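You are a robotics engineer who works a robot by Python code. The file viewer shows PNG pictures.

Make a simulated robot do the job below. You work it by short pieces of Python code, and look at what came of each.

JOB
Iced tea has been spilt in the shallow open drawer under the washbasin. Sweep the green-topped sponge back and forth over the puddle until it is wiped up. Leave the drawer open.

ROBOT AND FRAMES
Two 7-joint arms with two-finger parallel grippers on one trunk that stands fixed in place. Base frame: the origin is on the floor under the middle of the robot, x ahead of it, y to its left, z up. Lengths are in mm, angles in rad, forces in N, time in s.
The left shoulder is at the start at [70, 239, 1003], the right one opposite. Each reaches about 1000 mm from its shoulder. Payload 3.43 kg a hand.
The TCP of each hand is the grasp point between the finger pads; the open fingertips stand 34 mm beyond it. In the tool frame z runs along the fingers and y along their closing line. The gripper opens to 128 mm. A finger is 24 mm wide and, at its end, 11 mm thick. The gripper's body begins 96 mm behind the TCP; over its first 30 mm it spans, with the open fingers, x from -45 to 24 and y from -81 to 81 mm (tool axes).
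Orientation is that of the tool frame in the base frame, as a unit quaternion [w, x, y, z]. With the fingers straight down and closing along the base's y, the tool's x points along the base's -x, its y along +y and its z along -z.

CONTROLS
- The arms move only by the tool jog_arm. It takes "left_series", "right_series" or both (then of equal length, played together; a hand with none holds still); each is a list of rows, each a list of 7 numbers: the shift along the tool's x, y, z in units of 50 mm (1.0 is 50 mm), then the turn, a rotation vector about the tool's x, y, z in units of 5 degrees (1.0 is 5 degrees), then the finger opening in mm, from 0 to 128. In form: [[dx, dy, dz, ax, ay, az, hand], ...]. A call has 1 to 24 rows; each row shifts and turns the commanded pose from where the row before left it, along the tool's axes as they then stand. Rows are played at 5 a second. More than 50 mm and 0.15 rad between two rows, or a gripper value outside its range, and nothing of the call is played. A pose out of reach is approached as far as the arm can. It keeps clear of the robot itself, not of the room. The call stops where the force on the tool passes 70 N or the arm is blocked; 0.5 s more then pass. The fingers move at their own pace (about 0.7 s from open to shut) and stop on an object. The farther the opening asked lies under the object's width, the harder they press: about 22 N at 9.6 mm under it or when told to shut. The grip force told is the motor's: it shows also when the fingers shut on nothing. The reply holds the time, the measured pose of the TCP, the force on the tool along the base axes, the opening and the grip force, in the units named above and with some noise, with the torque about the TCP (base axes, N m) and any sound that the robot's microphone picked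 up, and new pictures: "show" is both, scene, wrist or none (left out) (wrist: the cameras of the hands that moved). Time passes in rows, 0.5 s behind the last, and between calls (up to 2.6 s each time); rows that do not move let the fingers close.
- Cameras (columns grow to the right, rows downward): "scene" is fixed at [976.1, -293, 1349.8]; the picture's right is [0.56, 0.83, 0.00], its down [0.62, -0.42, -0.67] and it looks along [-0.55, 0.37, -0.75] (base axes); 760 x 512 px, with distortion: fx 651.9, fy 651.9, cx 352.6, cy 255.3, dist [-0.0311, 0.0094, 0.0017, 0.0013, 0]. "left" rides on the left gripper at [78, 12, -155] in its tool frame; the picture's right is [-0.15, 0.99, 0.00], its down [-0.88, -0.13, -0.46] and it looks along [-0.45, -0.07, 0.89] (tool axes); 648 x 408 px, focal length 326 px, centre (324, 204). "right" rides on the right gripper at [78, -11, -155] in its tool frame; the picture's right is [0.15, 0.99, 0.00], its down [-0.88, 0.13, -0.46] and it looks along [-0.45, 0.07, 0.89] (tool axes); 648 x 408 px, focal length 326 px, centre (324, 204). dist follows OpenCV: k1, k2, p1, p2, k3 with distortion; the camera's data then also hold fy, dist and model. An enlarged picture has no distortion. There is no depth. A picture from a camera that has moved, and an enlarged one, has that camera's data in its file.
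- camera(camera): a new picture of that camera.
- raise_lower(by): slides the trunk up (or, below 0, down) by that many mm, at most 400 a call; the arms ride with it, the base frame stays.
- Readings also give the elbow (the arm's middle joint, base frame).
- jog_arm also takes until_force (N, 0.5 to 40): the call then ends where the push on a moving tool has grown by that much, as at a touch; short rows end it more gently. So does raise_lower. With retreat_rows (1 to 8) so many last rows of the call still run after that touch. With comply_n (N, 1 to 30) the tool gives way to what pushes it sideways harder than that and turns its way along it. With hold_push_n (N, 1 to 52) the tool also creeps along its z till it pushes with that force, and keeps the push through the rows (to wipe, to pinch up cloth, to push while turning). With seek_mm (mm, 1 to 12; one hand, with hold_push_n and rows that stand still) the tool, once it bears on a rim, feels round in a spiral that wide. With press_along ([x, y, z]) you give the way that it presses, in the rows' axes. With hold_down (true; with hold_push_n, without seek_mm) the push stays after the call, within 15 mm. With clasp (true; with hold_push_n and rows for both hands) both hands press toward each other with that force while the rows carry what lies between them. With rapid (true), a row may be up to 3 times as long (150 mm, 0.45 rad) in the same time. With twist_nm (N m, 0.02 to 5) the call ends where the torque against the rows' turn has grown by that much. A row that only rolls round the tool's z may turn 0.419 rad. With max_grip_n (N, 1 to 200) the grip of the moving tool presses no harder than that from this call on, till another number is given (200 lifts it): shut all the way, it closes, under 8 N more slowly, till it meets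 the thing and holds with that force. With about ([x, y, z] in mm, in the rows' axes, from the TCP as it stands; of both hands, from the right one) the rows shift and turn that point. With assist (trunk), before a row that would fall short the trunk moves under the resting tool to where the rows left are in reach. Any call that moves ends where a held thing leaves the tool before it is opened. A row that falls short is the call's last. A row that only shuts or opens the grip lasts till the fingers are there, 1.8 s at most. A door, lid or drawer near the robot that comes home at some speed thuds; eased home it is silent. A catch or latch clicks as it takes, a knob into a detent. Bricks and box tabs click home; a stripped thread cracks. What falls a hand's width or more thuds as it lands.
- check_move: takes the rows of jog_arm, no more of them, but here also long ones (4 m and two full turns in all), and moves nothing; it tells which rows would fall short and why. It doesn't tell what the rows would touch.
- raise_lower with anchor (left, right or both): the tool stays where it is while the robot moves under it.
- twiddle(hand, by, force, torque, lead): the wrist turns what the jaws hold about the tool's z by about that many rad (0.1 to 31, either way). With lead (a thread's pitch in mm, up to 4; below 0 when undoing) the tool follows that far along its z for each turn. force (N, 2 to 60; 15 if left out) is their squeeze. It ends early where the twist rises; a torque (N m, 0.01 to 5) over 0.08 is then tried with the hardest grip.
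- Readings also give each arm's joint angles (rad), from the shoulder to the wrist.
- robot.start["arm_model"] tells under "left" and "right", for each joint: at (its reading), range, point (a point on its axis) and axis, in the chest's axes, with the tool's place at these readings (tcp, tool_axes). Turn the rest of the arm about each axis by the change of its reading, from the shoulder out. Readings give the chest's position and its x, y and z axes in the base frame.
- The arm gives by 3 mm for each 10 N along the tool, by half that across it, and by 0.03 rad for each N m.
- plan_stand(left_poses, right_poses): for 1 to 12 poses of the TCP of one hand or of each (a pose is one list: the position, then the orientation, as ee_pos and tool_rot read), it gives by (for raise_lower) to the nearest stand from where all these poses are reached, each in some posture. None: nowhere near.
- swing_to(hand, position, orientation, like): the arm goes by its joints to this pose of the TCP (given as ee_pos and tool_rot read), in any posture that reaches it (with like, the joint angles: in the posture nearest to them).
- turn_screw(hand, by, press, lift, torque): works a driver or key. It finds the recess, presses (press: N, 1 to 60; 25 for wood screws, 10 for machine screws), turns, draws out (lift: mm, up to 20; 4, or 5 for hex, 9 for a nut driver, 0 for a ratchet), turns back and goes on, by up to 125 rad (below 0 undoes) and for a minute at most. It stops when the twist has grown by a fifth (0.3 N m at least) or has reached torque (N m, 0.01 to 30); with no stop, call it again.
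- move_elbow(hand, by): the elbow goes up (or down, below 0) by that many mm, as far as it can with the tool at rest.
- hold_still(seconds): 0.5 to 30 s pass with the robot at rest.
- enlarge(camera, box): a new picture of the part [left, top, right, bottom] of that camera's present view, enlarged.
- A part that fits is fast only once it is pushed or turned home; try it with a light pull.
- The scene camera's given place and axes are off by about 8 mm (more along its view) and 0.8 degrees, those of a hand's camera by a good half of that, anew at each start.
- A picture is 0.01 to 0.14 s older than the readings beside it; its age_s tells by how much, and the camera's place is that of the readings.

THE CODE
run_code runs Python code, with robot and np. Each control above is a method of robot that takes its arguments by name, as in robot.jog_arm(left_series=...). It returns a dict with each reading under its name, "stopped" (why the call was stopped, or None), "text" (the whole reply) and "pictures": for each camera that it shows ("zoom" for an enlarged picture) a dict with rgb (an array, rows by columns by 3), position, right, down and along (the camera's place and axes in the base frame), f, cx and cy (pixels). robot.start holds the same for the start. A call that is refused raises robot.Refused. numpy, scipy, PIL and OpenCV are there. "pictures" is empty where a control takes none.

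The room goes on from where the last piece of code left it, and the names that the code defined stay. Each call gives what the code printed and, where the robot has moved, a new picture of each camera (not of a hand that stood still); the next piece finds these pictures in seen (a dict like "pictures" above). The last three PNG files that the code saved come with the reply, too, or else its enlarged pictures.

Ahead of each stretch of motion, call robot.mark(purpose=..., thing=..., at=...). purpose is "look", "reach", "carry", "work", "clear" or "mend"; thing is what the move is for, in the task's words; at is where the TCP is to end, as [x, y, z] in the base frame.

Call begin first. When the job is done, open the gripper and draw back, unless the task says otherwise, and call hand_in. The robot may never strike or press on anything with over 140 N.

Request:
begin()

```text
The code runs in /workdir/runs/start0.
time_s: 0.0
left_ee_pos: [475.0, 216.8, 868.0]
left_tool_rot: [-0.001, -0.001, 1.0, -0.001]
left_wrist_force: [-0.4, 0.3, -0.5]
left_wrist_torque: [-0.01, -0.03, 0.02]
left_gripper_width: 128.0
left_grasp_force: 0.0
left_joint angles: [1.384, 0.752, -0.998, 2.197, 1.723, -2.009, 1.44]
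left_elbow: [398.5, 510.4, 958.1]
right_ee_pos: [688.4, -216.0, 969.4]
right_tool_rot: [0.0, 0.001, 1.0, 0.0]
right_wrist_force: [0.0, -0.8, -0.1]
right_wrist_torque: [0.01, 0.01, 0.0]
right_gripper_width: 127.8
right_grasp_force: 0.0
right_joint angles: [1.696, 0.508, -1.201, 1.323, -1.569, 2.012, -2.306]
right_elbow: [453.6, -422.7, 1066.3]
trunk travel left (down, up): [-483.0, 457.0]
chest position: [3.4, 0.2, 1002.4]
chest axes: [[1.0, 0.0004, -0.0045], [-0.0004, 1.0, -0.0002], [0.0045, 0.0002, 1.0]]
at 0 s; pictures: scene, right, left
```

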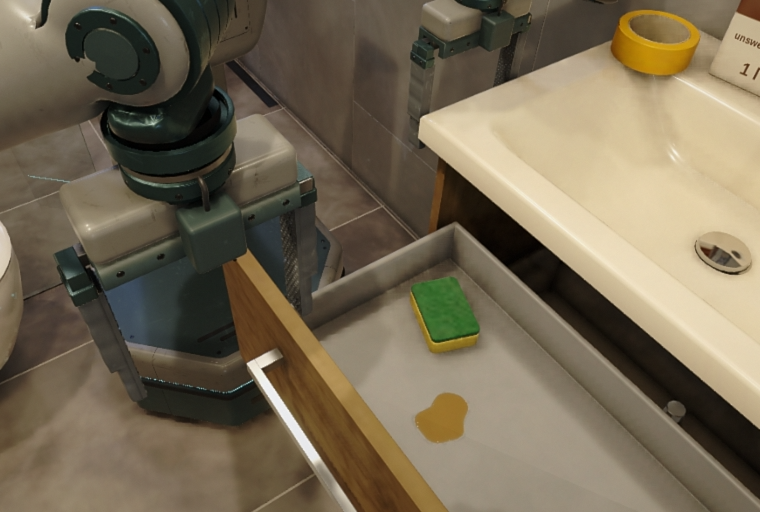

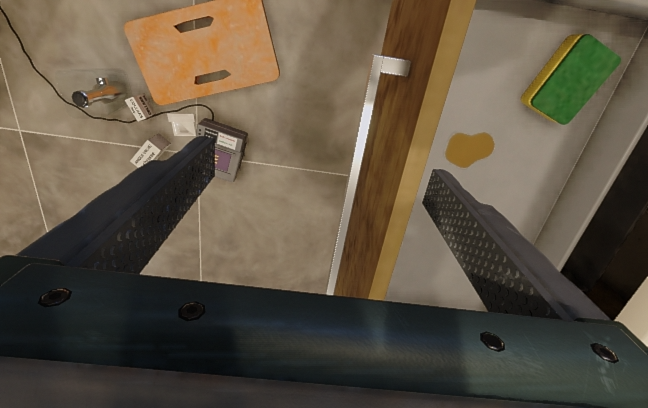

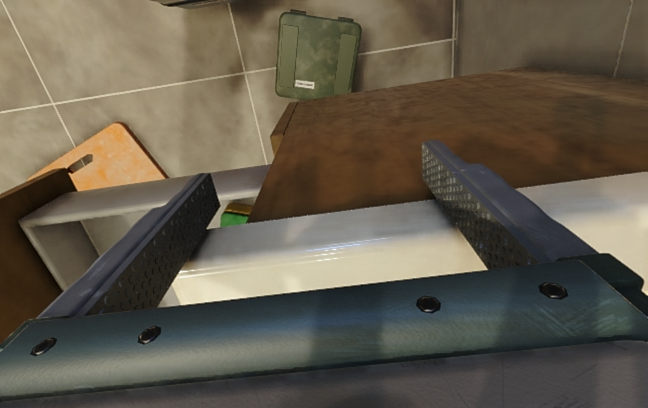

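```python
import json
s=robot.start
print(s.keys())
for k,p in s['pictures'].items():
    print(k,{a:(b if a!='rgb' else b.shape) for a,b in p.items()})
print(s['arm_model'])
z=robot.enlarge(camera='scene',box=[330,210,570,470])
```

```text
dict_keys(['stopped', 'text', 'time_s', 'left_ee_pos', 'left_tool_rot', 'left_wrist_force', 'left_wrist_torque', 'left_gripper_width', 'left_grasp_force', 'left_joint angles', 'left_elbow', 'right_ee_pos', 'right_tool_rot', 'right_wrist_force', 'right_wrist_torque', 'right_gripper_width', 'right_grasp_force', 'right_joint angles', 'right_elbow', 'trunk travel left (down, up)', 'chest position', 'chest axes', 'pictures', 'arm_model'])
scene {'position': array([ 976.1, -293. , 1349.8]), 'right': array([0.5607, 0.828 , 0.    ]), 'down': array([ 0.6171, -0.4179, -0.6668]), 'along': array([-0.5521,  0.3739, -0.7453]), 'f': 651.9, 'cx': 352.6, 'cy': 255.3, 'fy': 651.9, 'dist': array([-0.0311,  0.0094,  0.0017,  0.0013,  0.    ]), 'model': 'radial', 'age_s': 0.033, 'rgb': (512, 760, 3)}
right {'position': array([ 610.5, -227. , 1123.9]), 'right': array([-1.469e-01,  9.891e-01,  2.000e-04]), 'down': array([0.8812, 0.1309, 0.4542]), 'along': array([ 0.4492,  0.067 , -0.891 ]), 'f': 325.7, 'cx': 324.0, 'cy': 204.0, 'age_s': 0.041, 'rgb': (408, 648, 3)}
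left {'position': array([ 399. ,  228.4, 1021.6]), 'right': array([ 0.1445,  0.9895, -0.0019]), 'down': array([ 0.8819, -0.1279,  0.4538]), 'along': array([ 0.4488, -0.0673, -0.8911]), 'f': 325.7, 'cx': 324.0, 'cy': 204.0, 'age_s': 0.018, 'rgb': (408, 648, 3)}
{'left': {'at': [1.38457, 0.75154, -0.99903, 2.19685, 1.72229, -2.00852, 1.44007], 'range': [[-1.15192, 2.96706], [-0.40143, 2.56563], [-2.56563, 2.56563], [0.03491, 2.51327], [-2.86234, 2.86234], [-2.00713, 2.00713], [-3.00197, 3.00197]], 'point': [[65.5, 163.1, 0.7], [65.5, 239.2, 0.7], [157.9, 327.0, -16.2], [395.0, 511.7, -41.8], [439.1, 421.2, 8.6], [465.7, 215.7, 105.7], [466.1, 215.7, 50.7]], 'axis': [[0.0, -1.0, -0.0002], [0.1808, -0.0002, 0.9835], [-0.7186, -0.6828, 0.132], [0.2113, -0.3951, -0.894], [-0.1158, 0.8981, -0.4243], [-0.9913, -0.1314, -0.0074], [-0.0074, -0.0005, 1.0]], 'slides': [False, False, False, False, False, False, False], 'tcp': [467.4, 215.8, -130.3], 'tool_axes': [[-1.0, -0.0011, -0.0074], [-0.0011, 1.0, 0.0005], [0.0074, 0.0005, -1.0]]}, 'right': {'at': [1.69576, 0.50702, -1.20131, 1.32296, -1.5694, 2.01167, -2.30575], 'range': [[-1.15192, 2.96706], [-0.40143, 2.56563], [-2.56563, 2.56563], [0.03491, 2.51327], [-2.86234, 2.86234], [-2.00713, 2.00713], [-3.00197, 3.00197]], 'point': [[65.5, -163.5, 0.6], [65.5, -239.7, 0.6], [176.9, -302.1, 15.1], [450.0, -421.1, 62.5], [539.2, -370.7, 109.2], [677.1, -217.1, 208.0], [677.6, -217.1, 153.0]], 'axis': [[0.0, -1.0, -0.0002], [0.1291, 0.0002, -0.9916], [0.8669, -0.4856, 0.1127], [-0.2943, -0.3159, 0.902], [0.6027, 0.6711, 0.4317], [-0.7421, 0.6703, -0.0059], [0.008, 0.0001, -1.0]], 'slides': [False, False, False, False, False, False, False], 'tcp': [679.0, -217.1, -28.0], 'tool_axes': [[-1.0, -0.0004, -0.008], [-0.0004, 1.0, 0.0001], [0.008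, 0.0001, -1.0]]}}
at 0 s; pictures: 002_zoom.png
```

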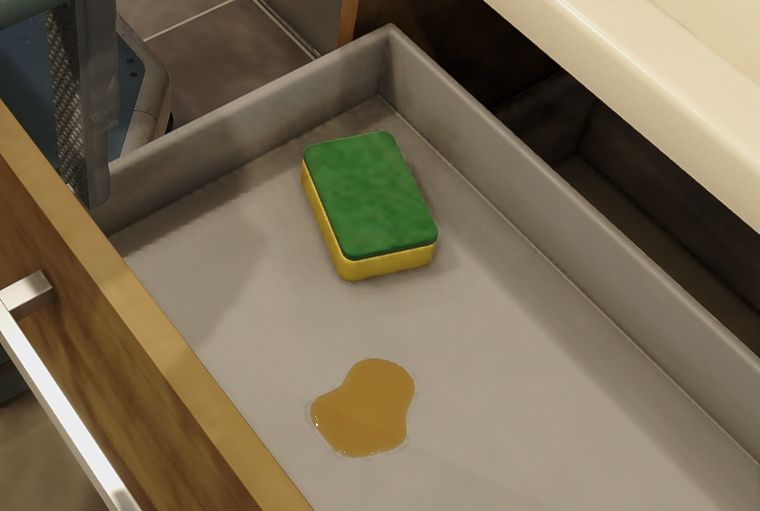

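```python
zs=z['pictures']['zoom']
print({a:(b if a!='rgb' else b.shape) for a,b in zs.items()})
z2=robot.enlarge(camera='right',box=[400,0,648,200])
zr=z2['pictures']['zoom']
print({a:(b if a!='rgb' else b.shape) for a,b in zr.items()})
z3=robot.enlarge(camera='left',box=[0,130,320,330])
zl=z3['pictures']['zoom']
print({a:(b if a!='rgb' else b.shape) for a,b in zl.items()})
```

```text
{'position': array([ 976.1, -293. , 1349.8]), 'right': array([0.5607, 0.828 , 0.    ]), 'down': array([ 0.6171, -0.4179, -0.6668]), 'along': array([-0.5521,  0.3739, -0.7453]), 'f': 1276.5, 'cx': 188.5, 'cy': 89.1, 'age_s': 0.033, 'rgb': (511, 760, 3)}
{'position': array([ 610.5, -227. , 1123.9]), 'right': array([-1.469e-01,  9.891e-01,  2.000e-04]), 'down': array([0.8812, 0.1309, 0.4542]), 'along': array([ 0.4492,  0.067 , -0.891 ]), 'f': 664.5, 'cx': -13.0, 'cy': 416.2, 'age_s': 0.041, 'rgb': (408, 648, 3)}
{'position': array([ 399. ,  228.4, 1021.6]), 'right': array([ 0.1445,  0.9895, -0.0019]), 'down': array([ 0.8819, -0.1279,  0.4538]), 'along': array([ 0.4488, -0.0673, -0.8911]), 'f': 659.6, 'cx': 656.1, 'cy': 151.3, 'age_s': 0.018, 'rgb': (408, 648, 3)}
at 0 s; pictures: 003_zoom.png, 004_zoom.png
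```

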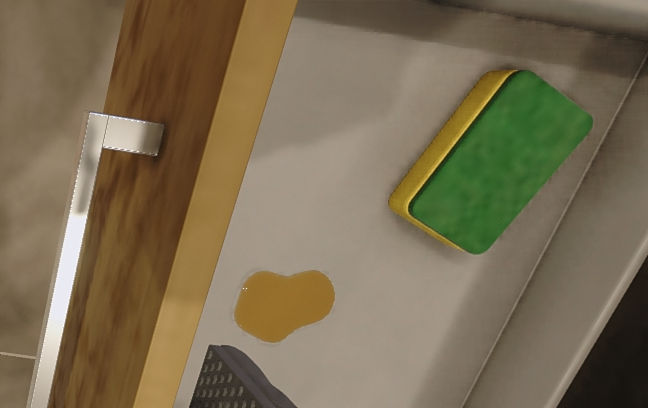

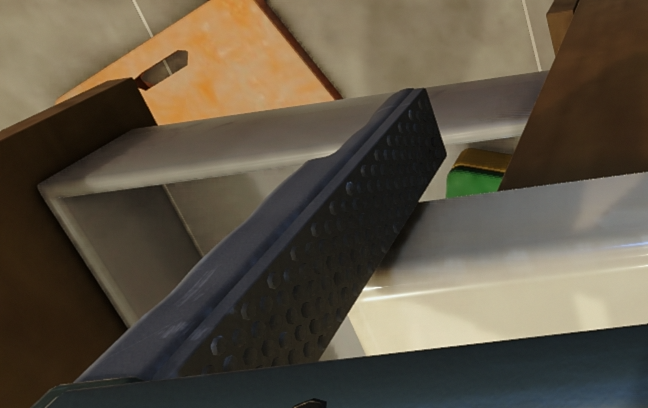

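```python
import cv2
from PIL import Image, ImageDraw
def ray(p,u,v):
    if 'dist' in p:
        K=np.array([[p['f'],0,p['cx']],[0,p.get('fy',p['f']),p['cy']],[0,0,1]])
        x,y=cv2.undistortPoints(np.array([[[u,v]]],float),K,np.array(p['dist']))[0,0]
    else:
        x,y=(u-p['cx'])/p['f'],(v-p['cy'])/p['f']
    d=np.array(p['right'])*x+np.array(p['down'])*y+np.array(p['along'])
    return np.array(p['position'],float),d/np.linalg.norm(d)
def tri(*rs):
    A=np.zeros((3,3));b=np.zeros(3)
    for o,d in rs:
        M=np.eye(3)-np.outer(d,d);A+=M;b+=M@o
    X=np.linalg.solve(A,b)
    return X.round(1),[round(float(np.linalg.norm(np.cross(X-o,d))),1) for o,d in rs]
def onz(p,u,v,z):
    o,d=ray(p,u,v);return (o+d*(z-o[2])/d[2]).round(1)
def proj(p,X):
    q=np.array(X)-p['position'];x,y,w=q@p['right'],q@p['down'],q@p['along']
    return np.array([p['cx']+p['f']*x/w,p['cy']+p['f']*y/w])
for n,a,b in [('TL',(302,147),(523,66)),('TR',(388,129),(597,120)),('BR',(440,240),(480,258)),('BL',(347,262),(407,208)),('puddle',(365,409),(283,304)),('floorcorner',(379,95),(647,42)),('handle',(0,292),(90,112)),('handlefoot',(40,270),(164,124))]:
    print(n,tri(ray(zs,*a),ray(zr,*b)))
S=s['pictures']['scene'];R=s['pictures']['right'];L=s['pictures']['left']
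Image.fromarray(S['rgb']).resize((1520,1024),Image.LANCZOS).save('a.png')
Image.fromarray(R['rgb']).resize((1296,816),Image.LANCZOS).save('b.png')
```

```text
TL (array([558.2,  87.1, 670.6]), [4.3, 4.3])
TR (array([579.6, 145.5, 672.7]), [4.6, 4.6])
BR (array([670.4, 114. , 672.5]), [5.5, 5.5])
BL (array([646.9,  56.8, 664.7]), [4.9, 4.9])
puddle (array([727.2,   8.9, 643.6]), [4.6, 4.6])
floorcorner (array([529.9, 183.3, 636.5]), [3.5, 3.5])
handle (array([ 618.1, -173.3,  782.1]), [3.8, 3.8])
handlefoot (array([ 617.5, -143.4,  781.9]), [1.9, 1.9])
at 0 s; pictures: a.png, b.png
```

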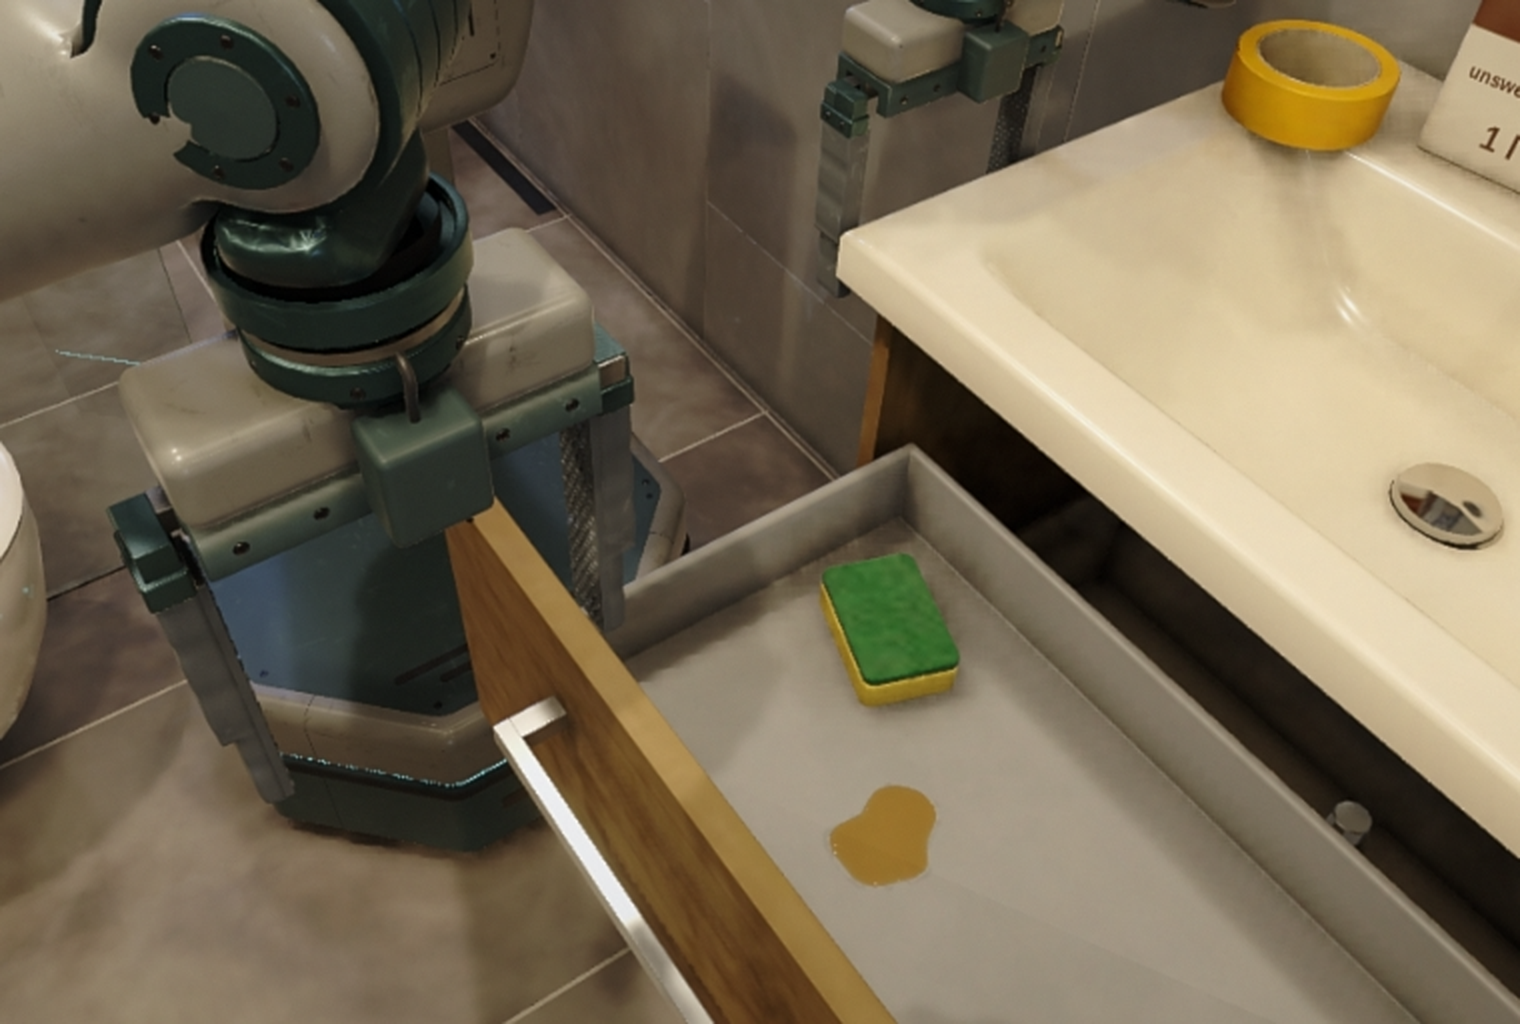

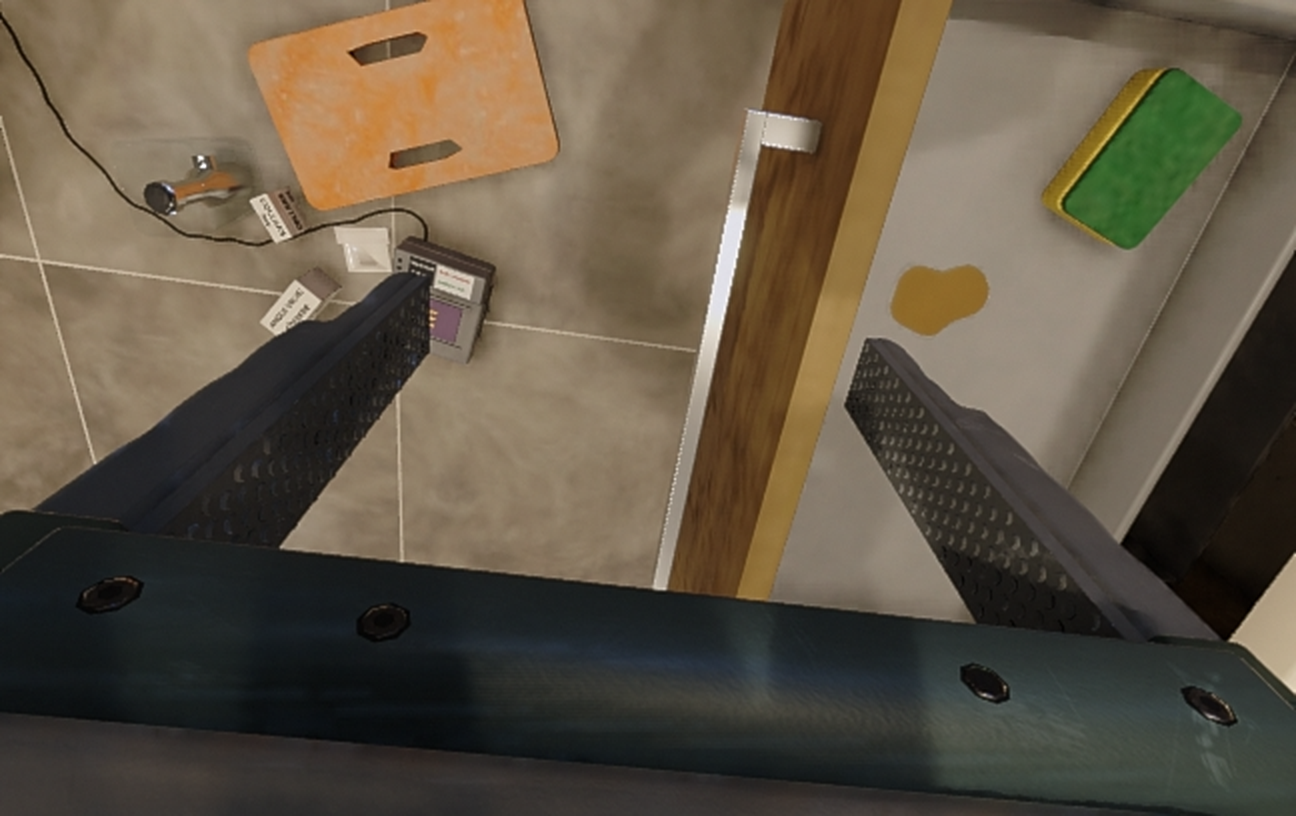

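```python
def plane(p,a,b):
    o,d1=ray(p,*a);_,d2=ray(p,*b);n=np.cross(d1,d2);return o,n/np.linalg.norm(n)
def line2(P1,P2,xs=(520,620,720,820)):
    out=[]
    for x in xs:
        A=np.array([P1[1],P2[1],[1,0,0]]);b=[P1[0]@P1[1],P2[0]@P2[1],x]
        out.append(np.linalg.solve(A,b).round(1))
    return out
h=lambda u,v:(u/2-.25,v/2-.25)
print('basin lower edge',line2(plane(S,h(836,279),h(1520,858)),plane(R,h(1229,638),h(1296,553))))
print('front inner top',line2(plane(S,h(495,500),h(897,1023)),plane(R,h(952,0),h(770,600))))
print('front outer top',line2(plane(S,h(472,520),h(840,1023)),plane(R,h(901,0),h(737,597))))
print('back floor',line2(plane(S,h(903,518),h(1410,1023)),plane(R,h(1294,42),h(1066,488))))
print('back top outer',line2(plane(S,h(915,445),h(1520,995)),plane(R,h(1296,235),h(1120,548))))
for zz in (820,830,840,850,860): print(zz,onz(S,*h(842,234),zz),onz(S,*h(836,279),zz))
# gripper silhouette overlay
from scipy.spatial.transform import Rotation as Rot
def Rm(q): return Rot.from_quat([q[1],q[2],q[3],q[0]]).as_matrix()
def projd(p,X):
    if 'dist' not in p: return proj(p,X)
    q=np.array(X,float)-p['position'];c=np.array([[q@p['right'],q@p['down'],q@p['along']]])
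    K=np.array([[p['f'],0,p['cx']],[0,p['fy'],p['cy']],[0,0,1]])
    return cv2.projectPoints(c,np.zeros(3),np.zeros(3),K,p['dist'])[0][0,0]
im=Image.fromarray(S['rgb']).resize((1520,1024),Image.LANCZOS);d=ImageDraw.Draw(im)
for hnd in('left','right'):
    T=np.array(s[hnd+'_ee_pos']);M=Rm(s[hnd+'_tool_rot'])
    def box(x0,x1,y0,y1,zz,c):
        pts=[tuple(projd(S,T+M@np.array(q))*2+.5) for q in[(x0,y0,zz),(x1,y0,zz),(x1,y1,zz),(x0,y1,zz),(x0,y0,zz)]]
        d.line(pts,fill=c,width=1)
    box(-45,24,-81,81,-96,'red');box(-24,24,-81,81,-126,'yellow');box(-24,24,-70,70,-160,'cyan')
    box(-12,12,64,75,34,'lime');box(-12,12,-75,-64,34,'lime')
    box(-2,2,-2,2,-181,'white');box(-2,2,-2,2,-236,'white')
im.save('a.png')
```

```text
basin lower edge [array([520. ,  95.7, 891.5]), array([620. ,  99.3, 887.3]), array([720. , 102.9, 883.1]), array([820. , 106.4, 878.9])]
front inner top [array([ 520. , -161.1,  949.5]), array([ 620. , -164.1,  958.4]), array([ 720. , -167.2,  967.3]), array([ 820. , -170.2,  976.3])]
front outer top [array([ 520. , -187.1,  996.2]), array([ 620. , -198.5, 1033.1]), array([ 720. , -209.9, 1069.9]), array([ 820. , -221.3, 1106.7])]
back floor [array([520. , 160.4, 667.5]), array([620. , 149.3, 682. ]), array([720. , 138.2, 696.4]), array([820. , 127.1, 710.9])]
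back top outer [array([520. , 173.7, 721. ]), array([620. , 165.6, 732.1]), array([720. , 157.5, 743.3]), array([820. , 149.3, 754.5])]
820 [427.3 189.7 820. ] [463.4 156.4 820. ]
830 [437.6 180.6 830. ] [473.1 147.9 830. ]
840 [448.  171.5 840. ] [482.8 139.4 840. ]
850 [458.3 162.4 850. ] [492.5 130.9 850. ]
860 [468.7 153.3 860. ] [502.2 122.5 860. ]
at 0 s; pictures: a.png
```

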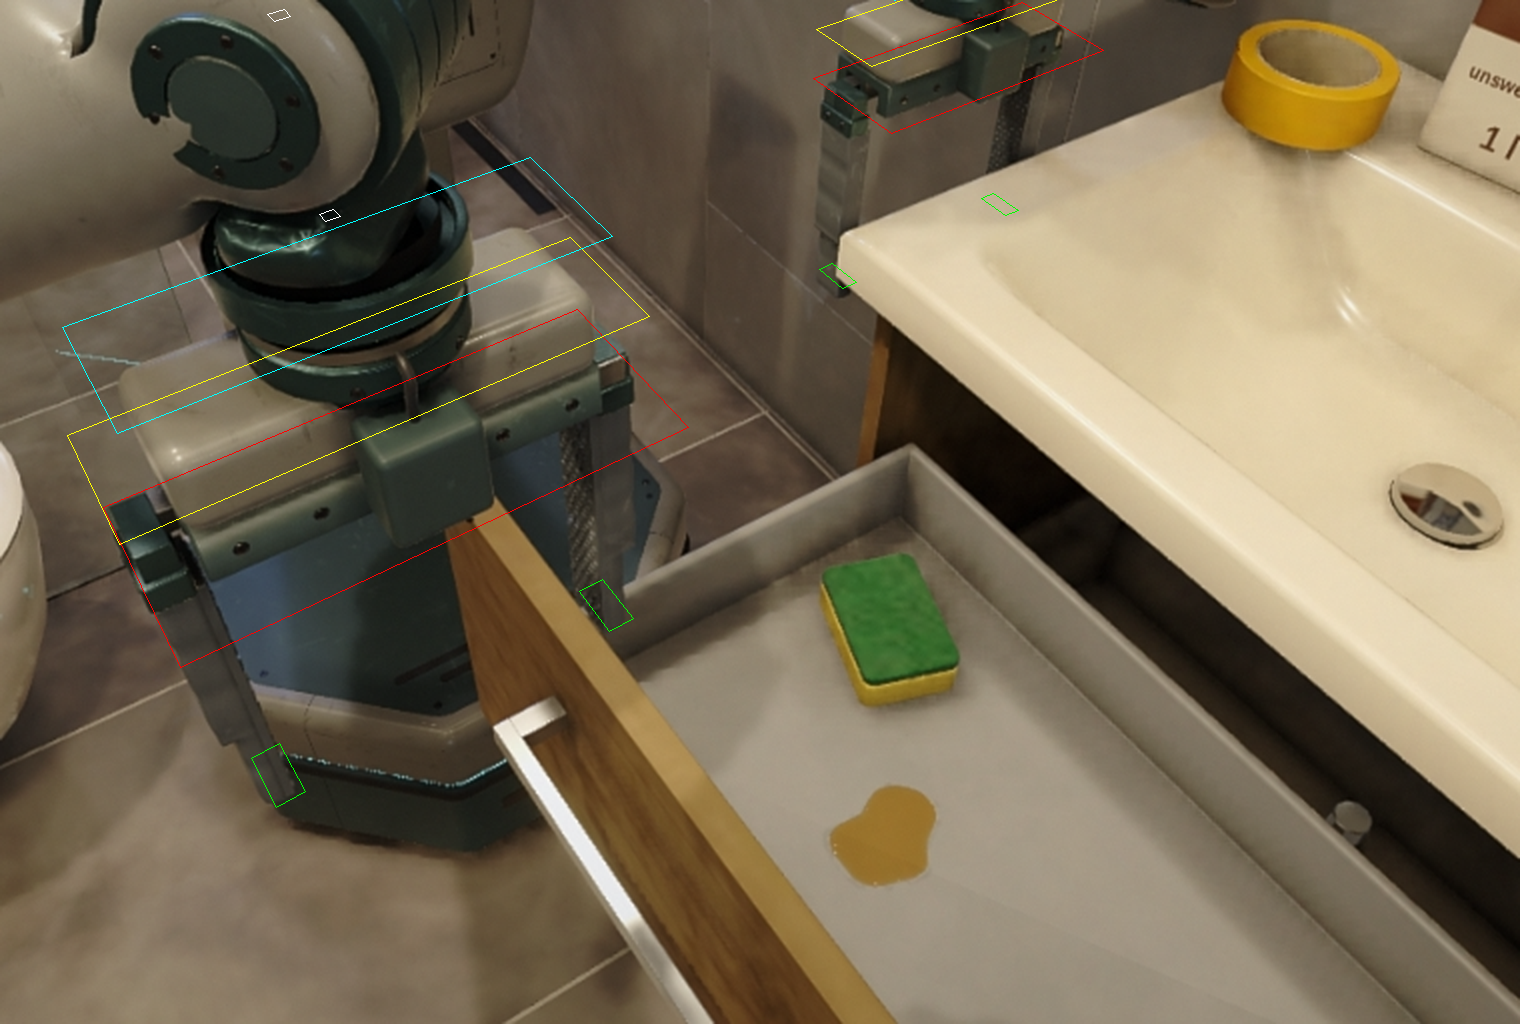

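```python
zl2=robot.enlarge(camera='left',box=[120,170,340,320])['pictures']['zoom']
zs2=robot.enlarge(camera='scene',box=[380,90,580,250])['pictures']['zoom']
zl3=robot.enlarge(camera='left',box=[200,50,520,260])['pictures']['zoom']
for p in(zl2,zs2,zl3):print(p['rgb'].shape)
```

```text
(408, 648, 3)
(511, 760, 3)
(408, 648, 3)
at 0 s; pictures: 005_zoom.png, 006_zoom.png, 007_zoom.png
```

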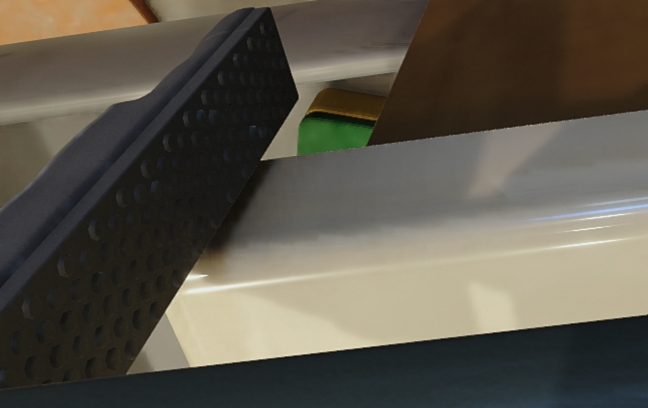

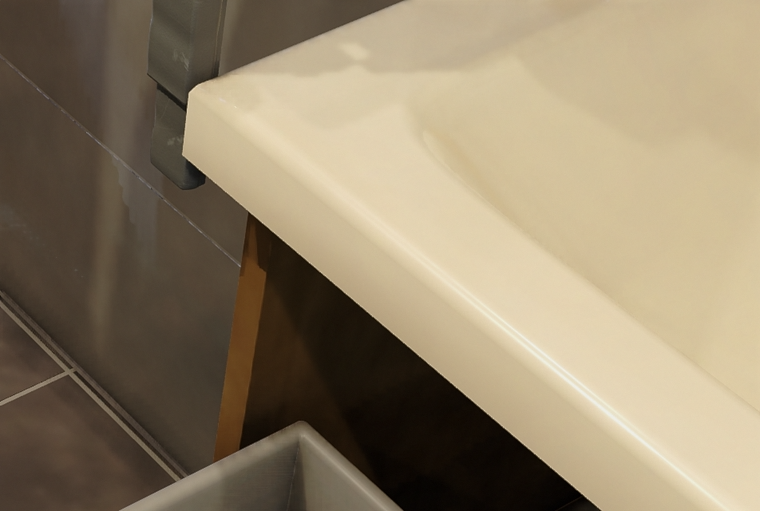

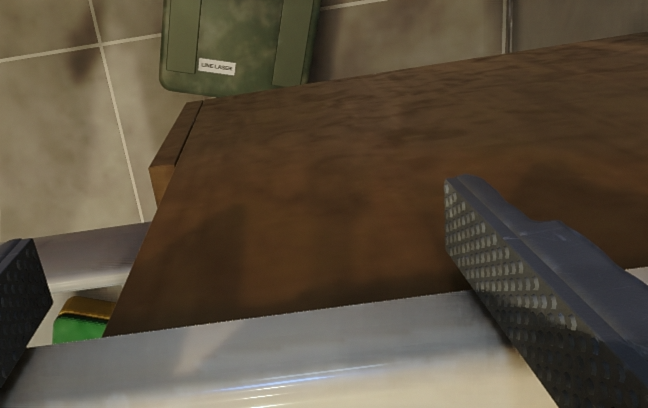

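```python
def rp(r,P):
    o,d=r;return (o+d*((P[0]-o)@P[1])/(d@P[1])).round(1)
print('basin low corner',rp(ray(zs2,183,157),plane(zl2,(262,161),(648,111))))
print('basin low corner via right',rp(ray(zs2,183,157),plane(R,h(1229,638),h(1296,553))))
print('basin top corner',rp(ray(zs2,190,88),plane(zl2,(165,313),(190,366))),rp(ray(zs2,193,84),plane(zl2,(186,285),(648,222))))
print('cab front edge',rp(ray(zs2,248,212),plane(zl3,(203,100),(103,335))),rp(ray(zs2,214,460),plane(zl3,(203,100),(103,335))))
print('sponge TL',tri(ray(zs,302,147),ray(zr,523,66),ray(zl2,299,112)),tri(ray(zr,523,66),ray(zl2,299,112)),tri(ray(zs,302,147),ray(zl2,299,112)))
print('drawer back corner top',rp(ray(zs2,302,420),plane(zl,(40,187),(525,122))))
for zz in (800,820,840,850,860):
    print(zz,'front inner', onz(S,*h(495,500),zz),onz(S,*h(897,1023),zz),onz(R,*h(952,0),zz),onz(R,*h(770,600),zz),'outer',onz(S,*h(840,1023),zz),onz(R,*h(901,0),zz),onz(R,*h(737,597),zz))
for zz in (635,642,650):
    print(zz,'back floor',onz(S,*h(903,518),zz),onz(S,*h(1410,1023),zz),onz(R,*h(1294,42),zz),onz(R,*h(1066,488),zz))
for zz in (850,860,870):
    print(zz,'basin',onz(S,*h(836,279),zz),onz(S,*h(1520,858),zz),onz(R,*h(1229,638),zz),onz(R,*h(1296,553),zz))
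zs3=robot.enlarge(camera='scene',box=[190,220,400,420])['pictures']['zoom']
zl4=robot.enlarge(camera='left',box=[0,140,200,330])['pictures']['zoom']
```

```text
basin low corner [492.2 132.1 850.2]
basin low corner via right [529.6  99.3 888.8]
basin top corner [495.2 129.7 885.3] [496.5 129.8 887.8]
cab front edge [506.2 156.6 821.2] [500.6 160.3 671.7]
sponge TL (array([561.9,  80.7, 680.4]), [4.8, 5.2, 1.1]) (array([559.3,  81.9, 685.9]), [0.8, 0.8]) (array([564.5,  78.5, 677.1]), [0.3, 0.3])
drawer back corner top [529.6 182.  709.3]
800 front inner [ 494.3 -112.   800. ] [ 852.4 -112.4  800. ] [ 563.2 -104.2  800. ] [ 901.7 -103.   800. ] outer [ 839.  -132.2  800. ] [ 566.3 -125.5  800. ] [ 902.3 -125.   800. ]
820 front inner [ 511.8 -118.6  820. ] [ 856.9 -118.9  820. ] [ 566.1 -111.8  820. ] [ 883.7 -110.7  820. ] outer [ 844. -138.  820.] [ 569.1 -131.8  820. ] [ 884.3 -131.3  820. ]
840 front inner [ 529.3 -125.2  840. ] [ 861.4 -125.5  840. ] [ 569.  -119.4  840. ] [ 865.7 -118.3  840. ] outer [ 848.9 -143.9  840. ] [ 571.8 -138.1  840. ] [ 866.3 -137.6  840. ]
850 front inner [ 538.1 -128.5  850. ] [ 863.7 -128.8  850. ] [ 570.5 -123.2  850. ] [ 856.7 -122.1  850. ] outer [ 851.4 -146.8  850. ] [ 573.1 -141.2  850. ] [ 857.2 -140.7  850. ]
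860 front inner [ 546.9 -131.8  860. ] [ 865.9 -132.1  860. ] [ 571.9 -126.9  860. ] [ 847.7 -126.   860. ] outer [ 853.9 -149.7  860. ] [ 574.5 -144.3  860. ] [ 848.2 -143.9  860. ]
635 back floor [533.2 181.4 635. ] [974.3 174.3 635. ] [528.5 188.2 635. ] [881.2 192.5 635. ]
642 back floor [537.5 176.8 642. ] [974.3 169.7 642. ] [529.7 182.2 642. ] [877.3 186.5 642. ]
650 back floor [542.5 171.5 650. ] [974.3 164.5 650. ] [531.1 175.4 650. ] [872.9 179.7 650. ]
850 basin [492.5 130.9 850. ] [958. 131. 850.] [846.2 145.8 850. ] [783.4 147.2 850. ]
860 basin [502.2 122.5 860. ] [958.4 122.5 860. ] [837.5 132.1 860. ] [777.1 133.5 860. ]
870 basin [511.8 114.  870. ] [958.8 114.  870. ] [828.9 118.5 870. ] [770.8 119.8 870. ]
at 0 s; pictures: 008_zoom.png, 009_zoom.png
```

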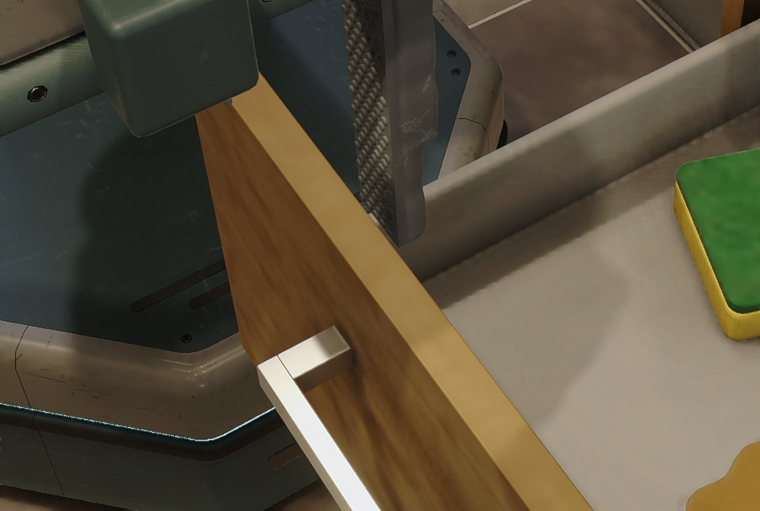

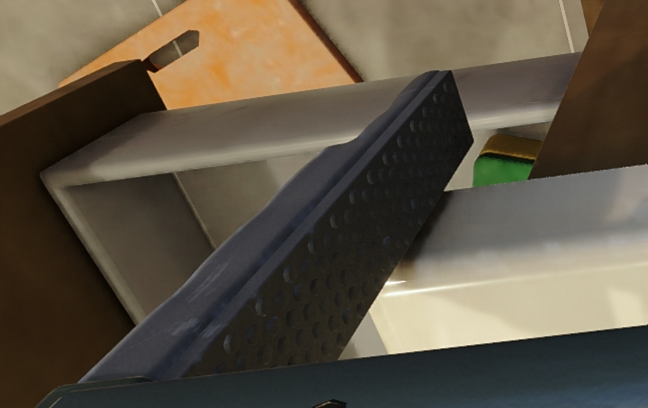

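```python
for zz in(830,840,850):print(onz(zs3,176.2,24.9,zz))
from scipy.spatial.transform import Slerp
def ori(head,lean):
    a=np.radians(head);t=np.radians(lean)
    hx=np.array([np.cos(a),np.sin(a),0]);up=np.array([0,0,1.])
    zt=-up*np.cos(t)-hx*np.sin(t);xt=hx*np.cos(t)-up*np.sin(t)
    return np.column_stack([xt,np.cross(zt,xt),zt])
def quat(M):
    q=Rot.from_matrix(M).as_quat();return [q[3],q[0],q[1],q[2]]
def mkrows(p,M,poses):
    rows=[];p=np.array(p,float)
    for (q,N,g) in poses:
        dd=M.T@(np.array(q)-p);rv=Rot.from_matrix(M.T@N).as_rotvec()
        assert np.linalg.norm(dd)<=50 and np.linalg.norm(rv)<=.15,(dd,rv)
        rows.append([*map(float,dd/50),*map(float,np.degrees(rv)/5),float(g)]);p=np.array(q,float);M=N
    return rows
def bez(P,t):
    P=[np.array(x,float) for x in P]
    while len(P)>1:P=[a*(1-t)+b*t for a,b in zip(P,P[1:])]
    return P[0]
def ease(n,k=.7):
    t=np.arange(1,n+1)/n;return (1-k)*t+k*(3*t*t-2*t**3)
def slerp(A,B,t): return A@Rot.from_rotvec(t*Rot.from_matrix(A.T@B).as_rotvec()).as_matrix()
obs={'basin':((492,130,848),(1300,600,890)),'front':((500,-146,620),(1300,-119,848)),'side':((520,-120,630),(538,185,720)),'back':((520,173,630),(1300,188,720)),'cabside':((500,155,300),(522,600,850))}
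def grid(x,y,zz,n=5): return np.array(np.meshgrid(np.linspace(*x,n),np.linspace(*y,n),np.linspace(*zz,n))).reshape(3,-1).T
def parts(g):
    a=np.linspace(0,2*np.pi,24)
    ring=np.array([[38*np.cos(t),38*np.sin(t),zz] for t in a for zz in np.linspace(-140,-200,7)])
    sph=np.array([[55*np.cos(t)*np.cos(e),55*np.sin(t)*np.cos(e),-236+55*np.sin(e)] for t in a for e in np.linspace(-1.5,1.5,11)])
    w=max(70,g/2+17)
    return {'fing':np.vstack([grid((-12,12),(sg*g/2,sg*(g/2+t)),zr_) for sg in(1,-1) for t,zr_ in((11,(34,0)),(16,(0,-96)))]),
     'body':np.vstack([grid((-24,24),(-w,w),(-96,-142),7),grid((-45,-24),(-18,18),(-96,-142))]),'ring':ring,'wrist':sph,'cam':grid((55,100),(-35,13),(-135,-180))}
def clear(poses):
    best={}
    for p,M,g in poses:
        for pn,P in parts(g).items():
            W=P@M.T+p
            for on,(lo,hi) in obs.items():
                dd=np.linalg.norm(np.maximum(np.maximum(np.array(lo)-W,W-np.array(hi)),0),axis=1).min()
                best[(pn,on)]=min(best.get((pn,on),1e9),dd)
    return {k:round(float(v),1) for k,v in best.items() if v<45}
p0=np.array(s['right_ee_pos']);M0=Rm(s['right_tool_rot'])
Mg=ori(246,15);C=np.array([615,96,667.]);Pg=C-Mg[:,2]*22
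P1=Pg-Mg[:,2]*100
poses=[(bez([p0,(660,-60,985),P1-Mg[:,2]*150,P1],t),slerp(M0,Mg,t),128-14*t) for t in ease(18)]
down=[(P1+(Pg-P1)*t,Mg,114) for t in ease(5)]
print(Pg,P1,clear(poses),clear(down))
print(robot.check_move(right_series=mkrows(p0,M0,poses+down))['text'])
```

```text
[ 473.7 -137.4  830. ]
[ 483.3 -140.4  840. ]
[ 493.  -143.4  850. ]
[612.68403383  90.79825481 688.25036818] [602.15691487  67.15395851 784.84295081] {('fing', 'basin'): 32.1, ('fing', 'side'): 28.9, ('body', 'basin'): 34.3} {('fing', 'basin'): 36.6, ('fing', 'side'): 0.5, ('fing', 'back'): 35.9, ('fing', 'cabside'): 37.4, ('body', 'basin'): 24.9, ('body', 'cabside'): 42.1, ('ring', 'basin'): 38.2, ('wrist', 'basin'): 44.1}
every row is in reach
at 0 s; pictures: scene
```

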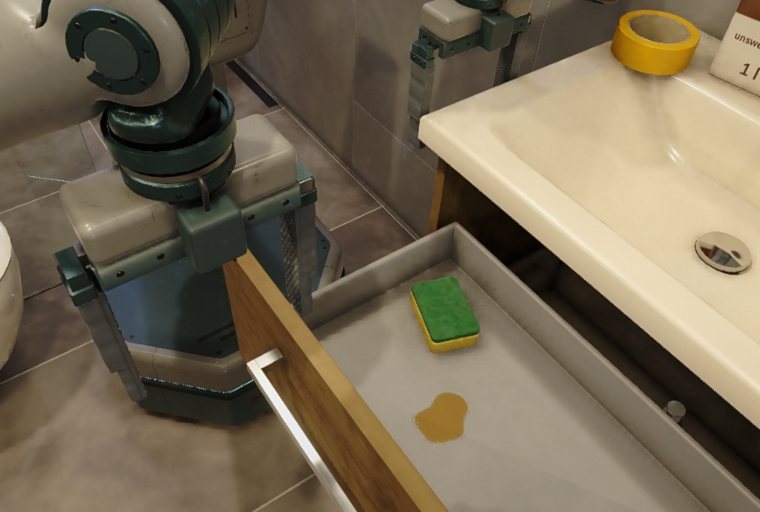

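```python
Mg=ori(247,15);Pg=C-Mg[:,2]*22;P1=Pg-Mg[:,2]*95
poses=[(bez([p0,(665,-65,985),P1-Mg[:,2]*150,P1],t),slerp(M0,Mg,t),128-14*t) for t in ease(17)]
robot.mark(purpose='reach',thing='green-topped sponge',at=[float(v) for v in P1])
r=robot.jog_arm(right_series=mkrows(p0,M0,poses))
print(r['text'])
```

```text
time_s: 4.7
left_ee_pos: [475.0, 217.0, 868.1]
left_tool_rot: [-0.001, -0.001, 1.0, -0.001]
left_wrist_force: [0.6, -0.3, 0.1]
left_wrist_torque: [0.02, -0.01, -0.01]
left_gripper_width: 128.0
left_grasp_force: 0.1
left_joint angles: [1.386, 0.75, -0.998, 2.196, 1.724, -2.009, 1.442]
left_elbow: [399.5, 513.8, 959.4]
right_ee_pos: [600.6, 67.6, 780.0]
right_tool_rot: [0.107, -0.547, 0.827, 0.073]
right_wrist_force: [-0.5, -0.7, -0.1]
right_wrist_torque: [0.02, -0.01, 0.02]
right_gripper_width: 114.2
right_grasp_force: 0.2
right_joint angles: [1.555, 0.26, -1.529, 1.686, -1.648, 1.356, -2.878]
right_elbow: [492.6, -315.8, 997.0]
right joints allow a turn about the tool's z of: [5.934, 0.0]
trunk travel left (down, up): [-483.0, 457.0]
chest position: [5.1, 1.5, 1001.9]
chest axes: [[1.0, 0.0, -0.0044], [0.0, 1.0, -0.0009], [0.0044, 0.0009, 1.0]]
at 5 s; pictures: scene, right
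```

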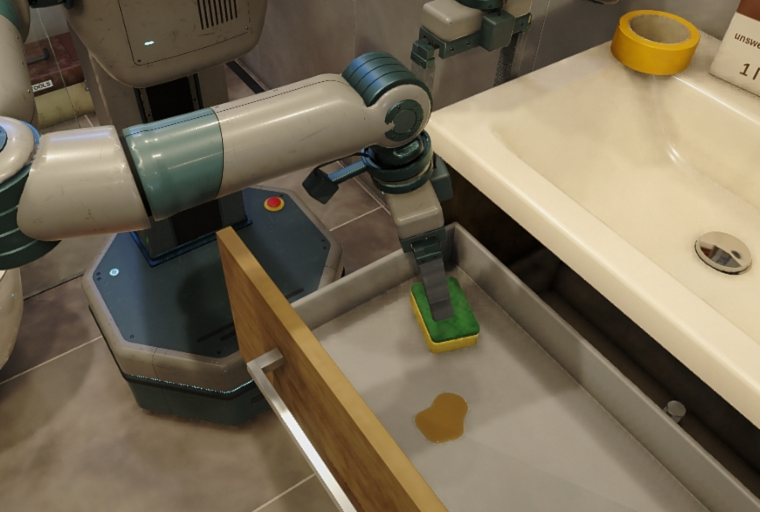

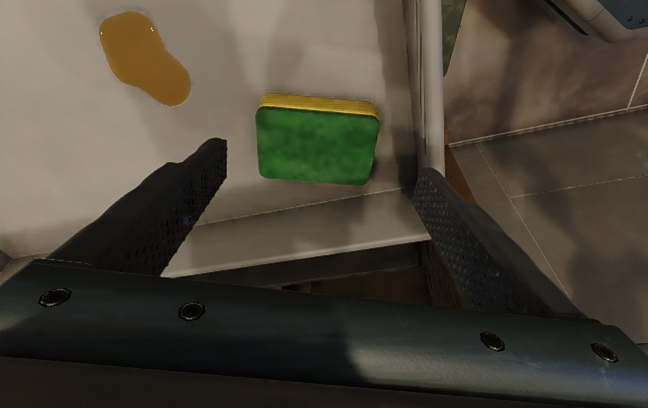

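```python
R1=seen['right'];S1=seen['scene']
w1=robot.enlarge(camera='right',box=[200,70,460,250])['pictures']['zoom']
w2=robot.enlarge(camera='right',box=[60,0,240,115])['pictures']['zoom']
Image.fromarray(w1['rgb']).resize((1296,816),Image.LANCZOS).save('a.png')
Image.fromarray(zr['rgb']).resize((1296,816),Image.LANCZOS).save('b.png')
Image.fromarray(w2['rgb']).save('c.png')
```

```text
at 5 s; pictures: a.png, b.png, c.png
```

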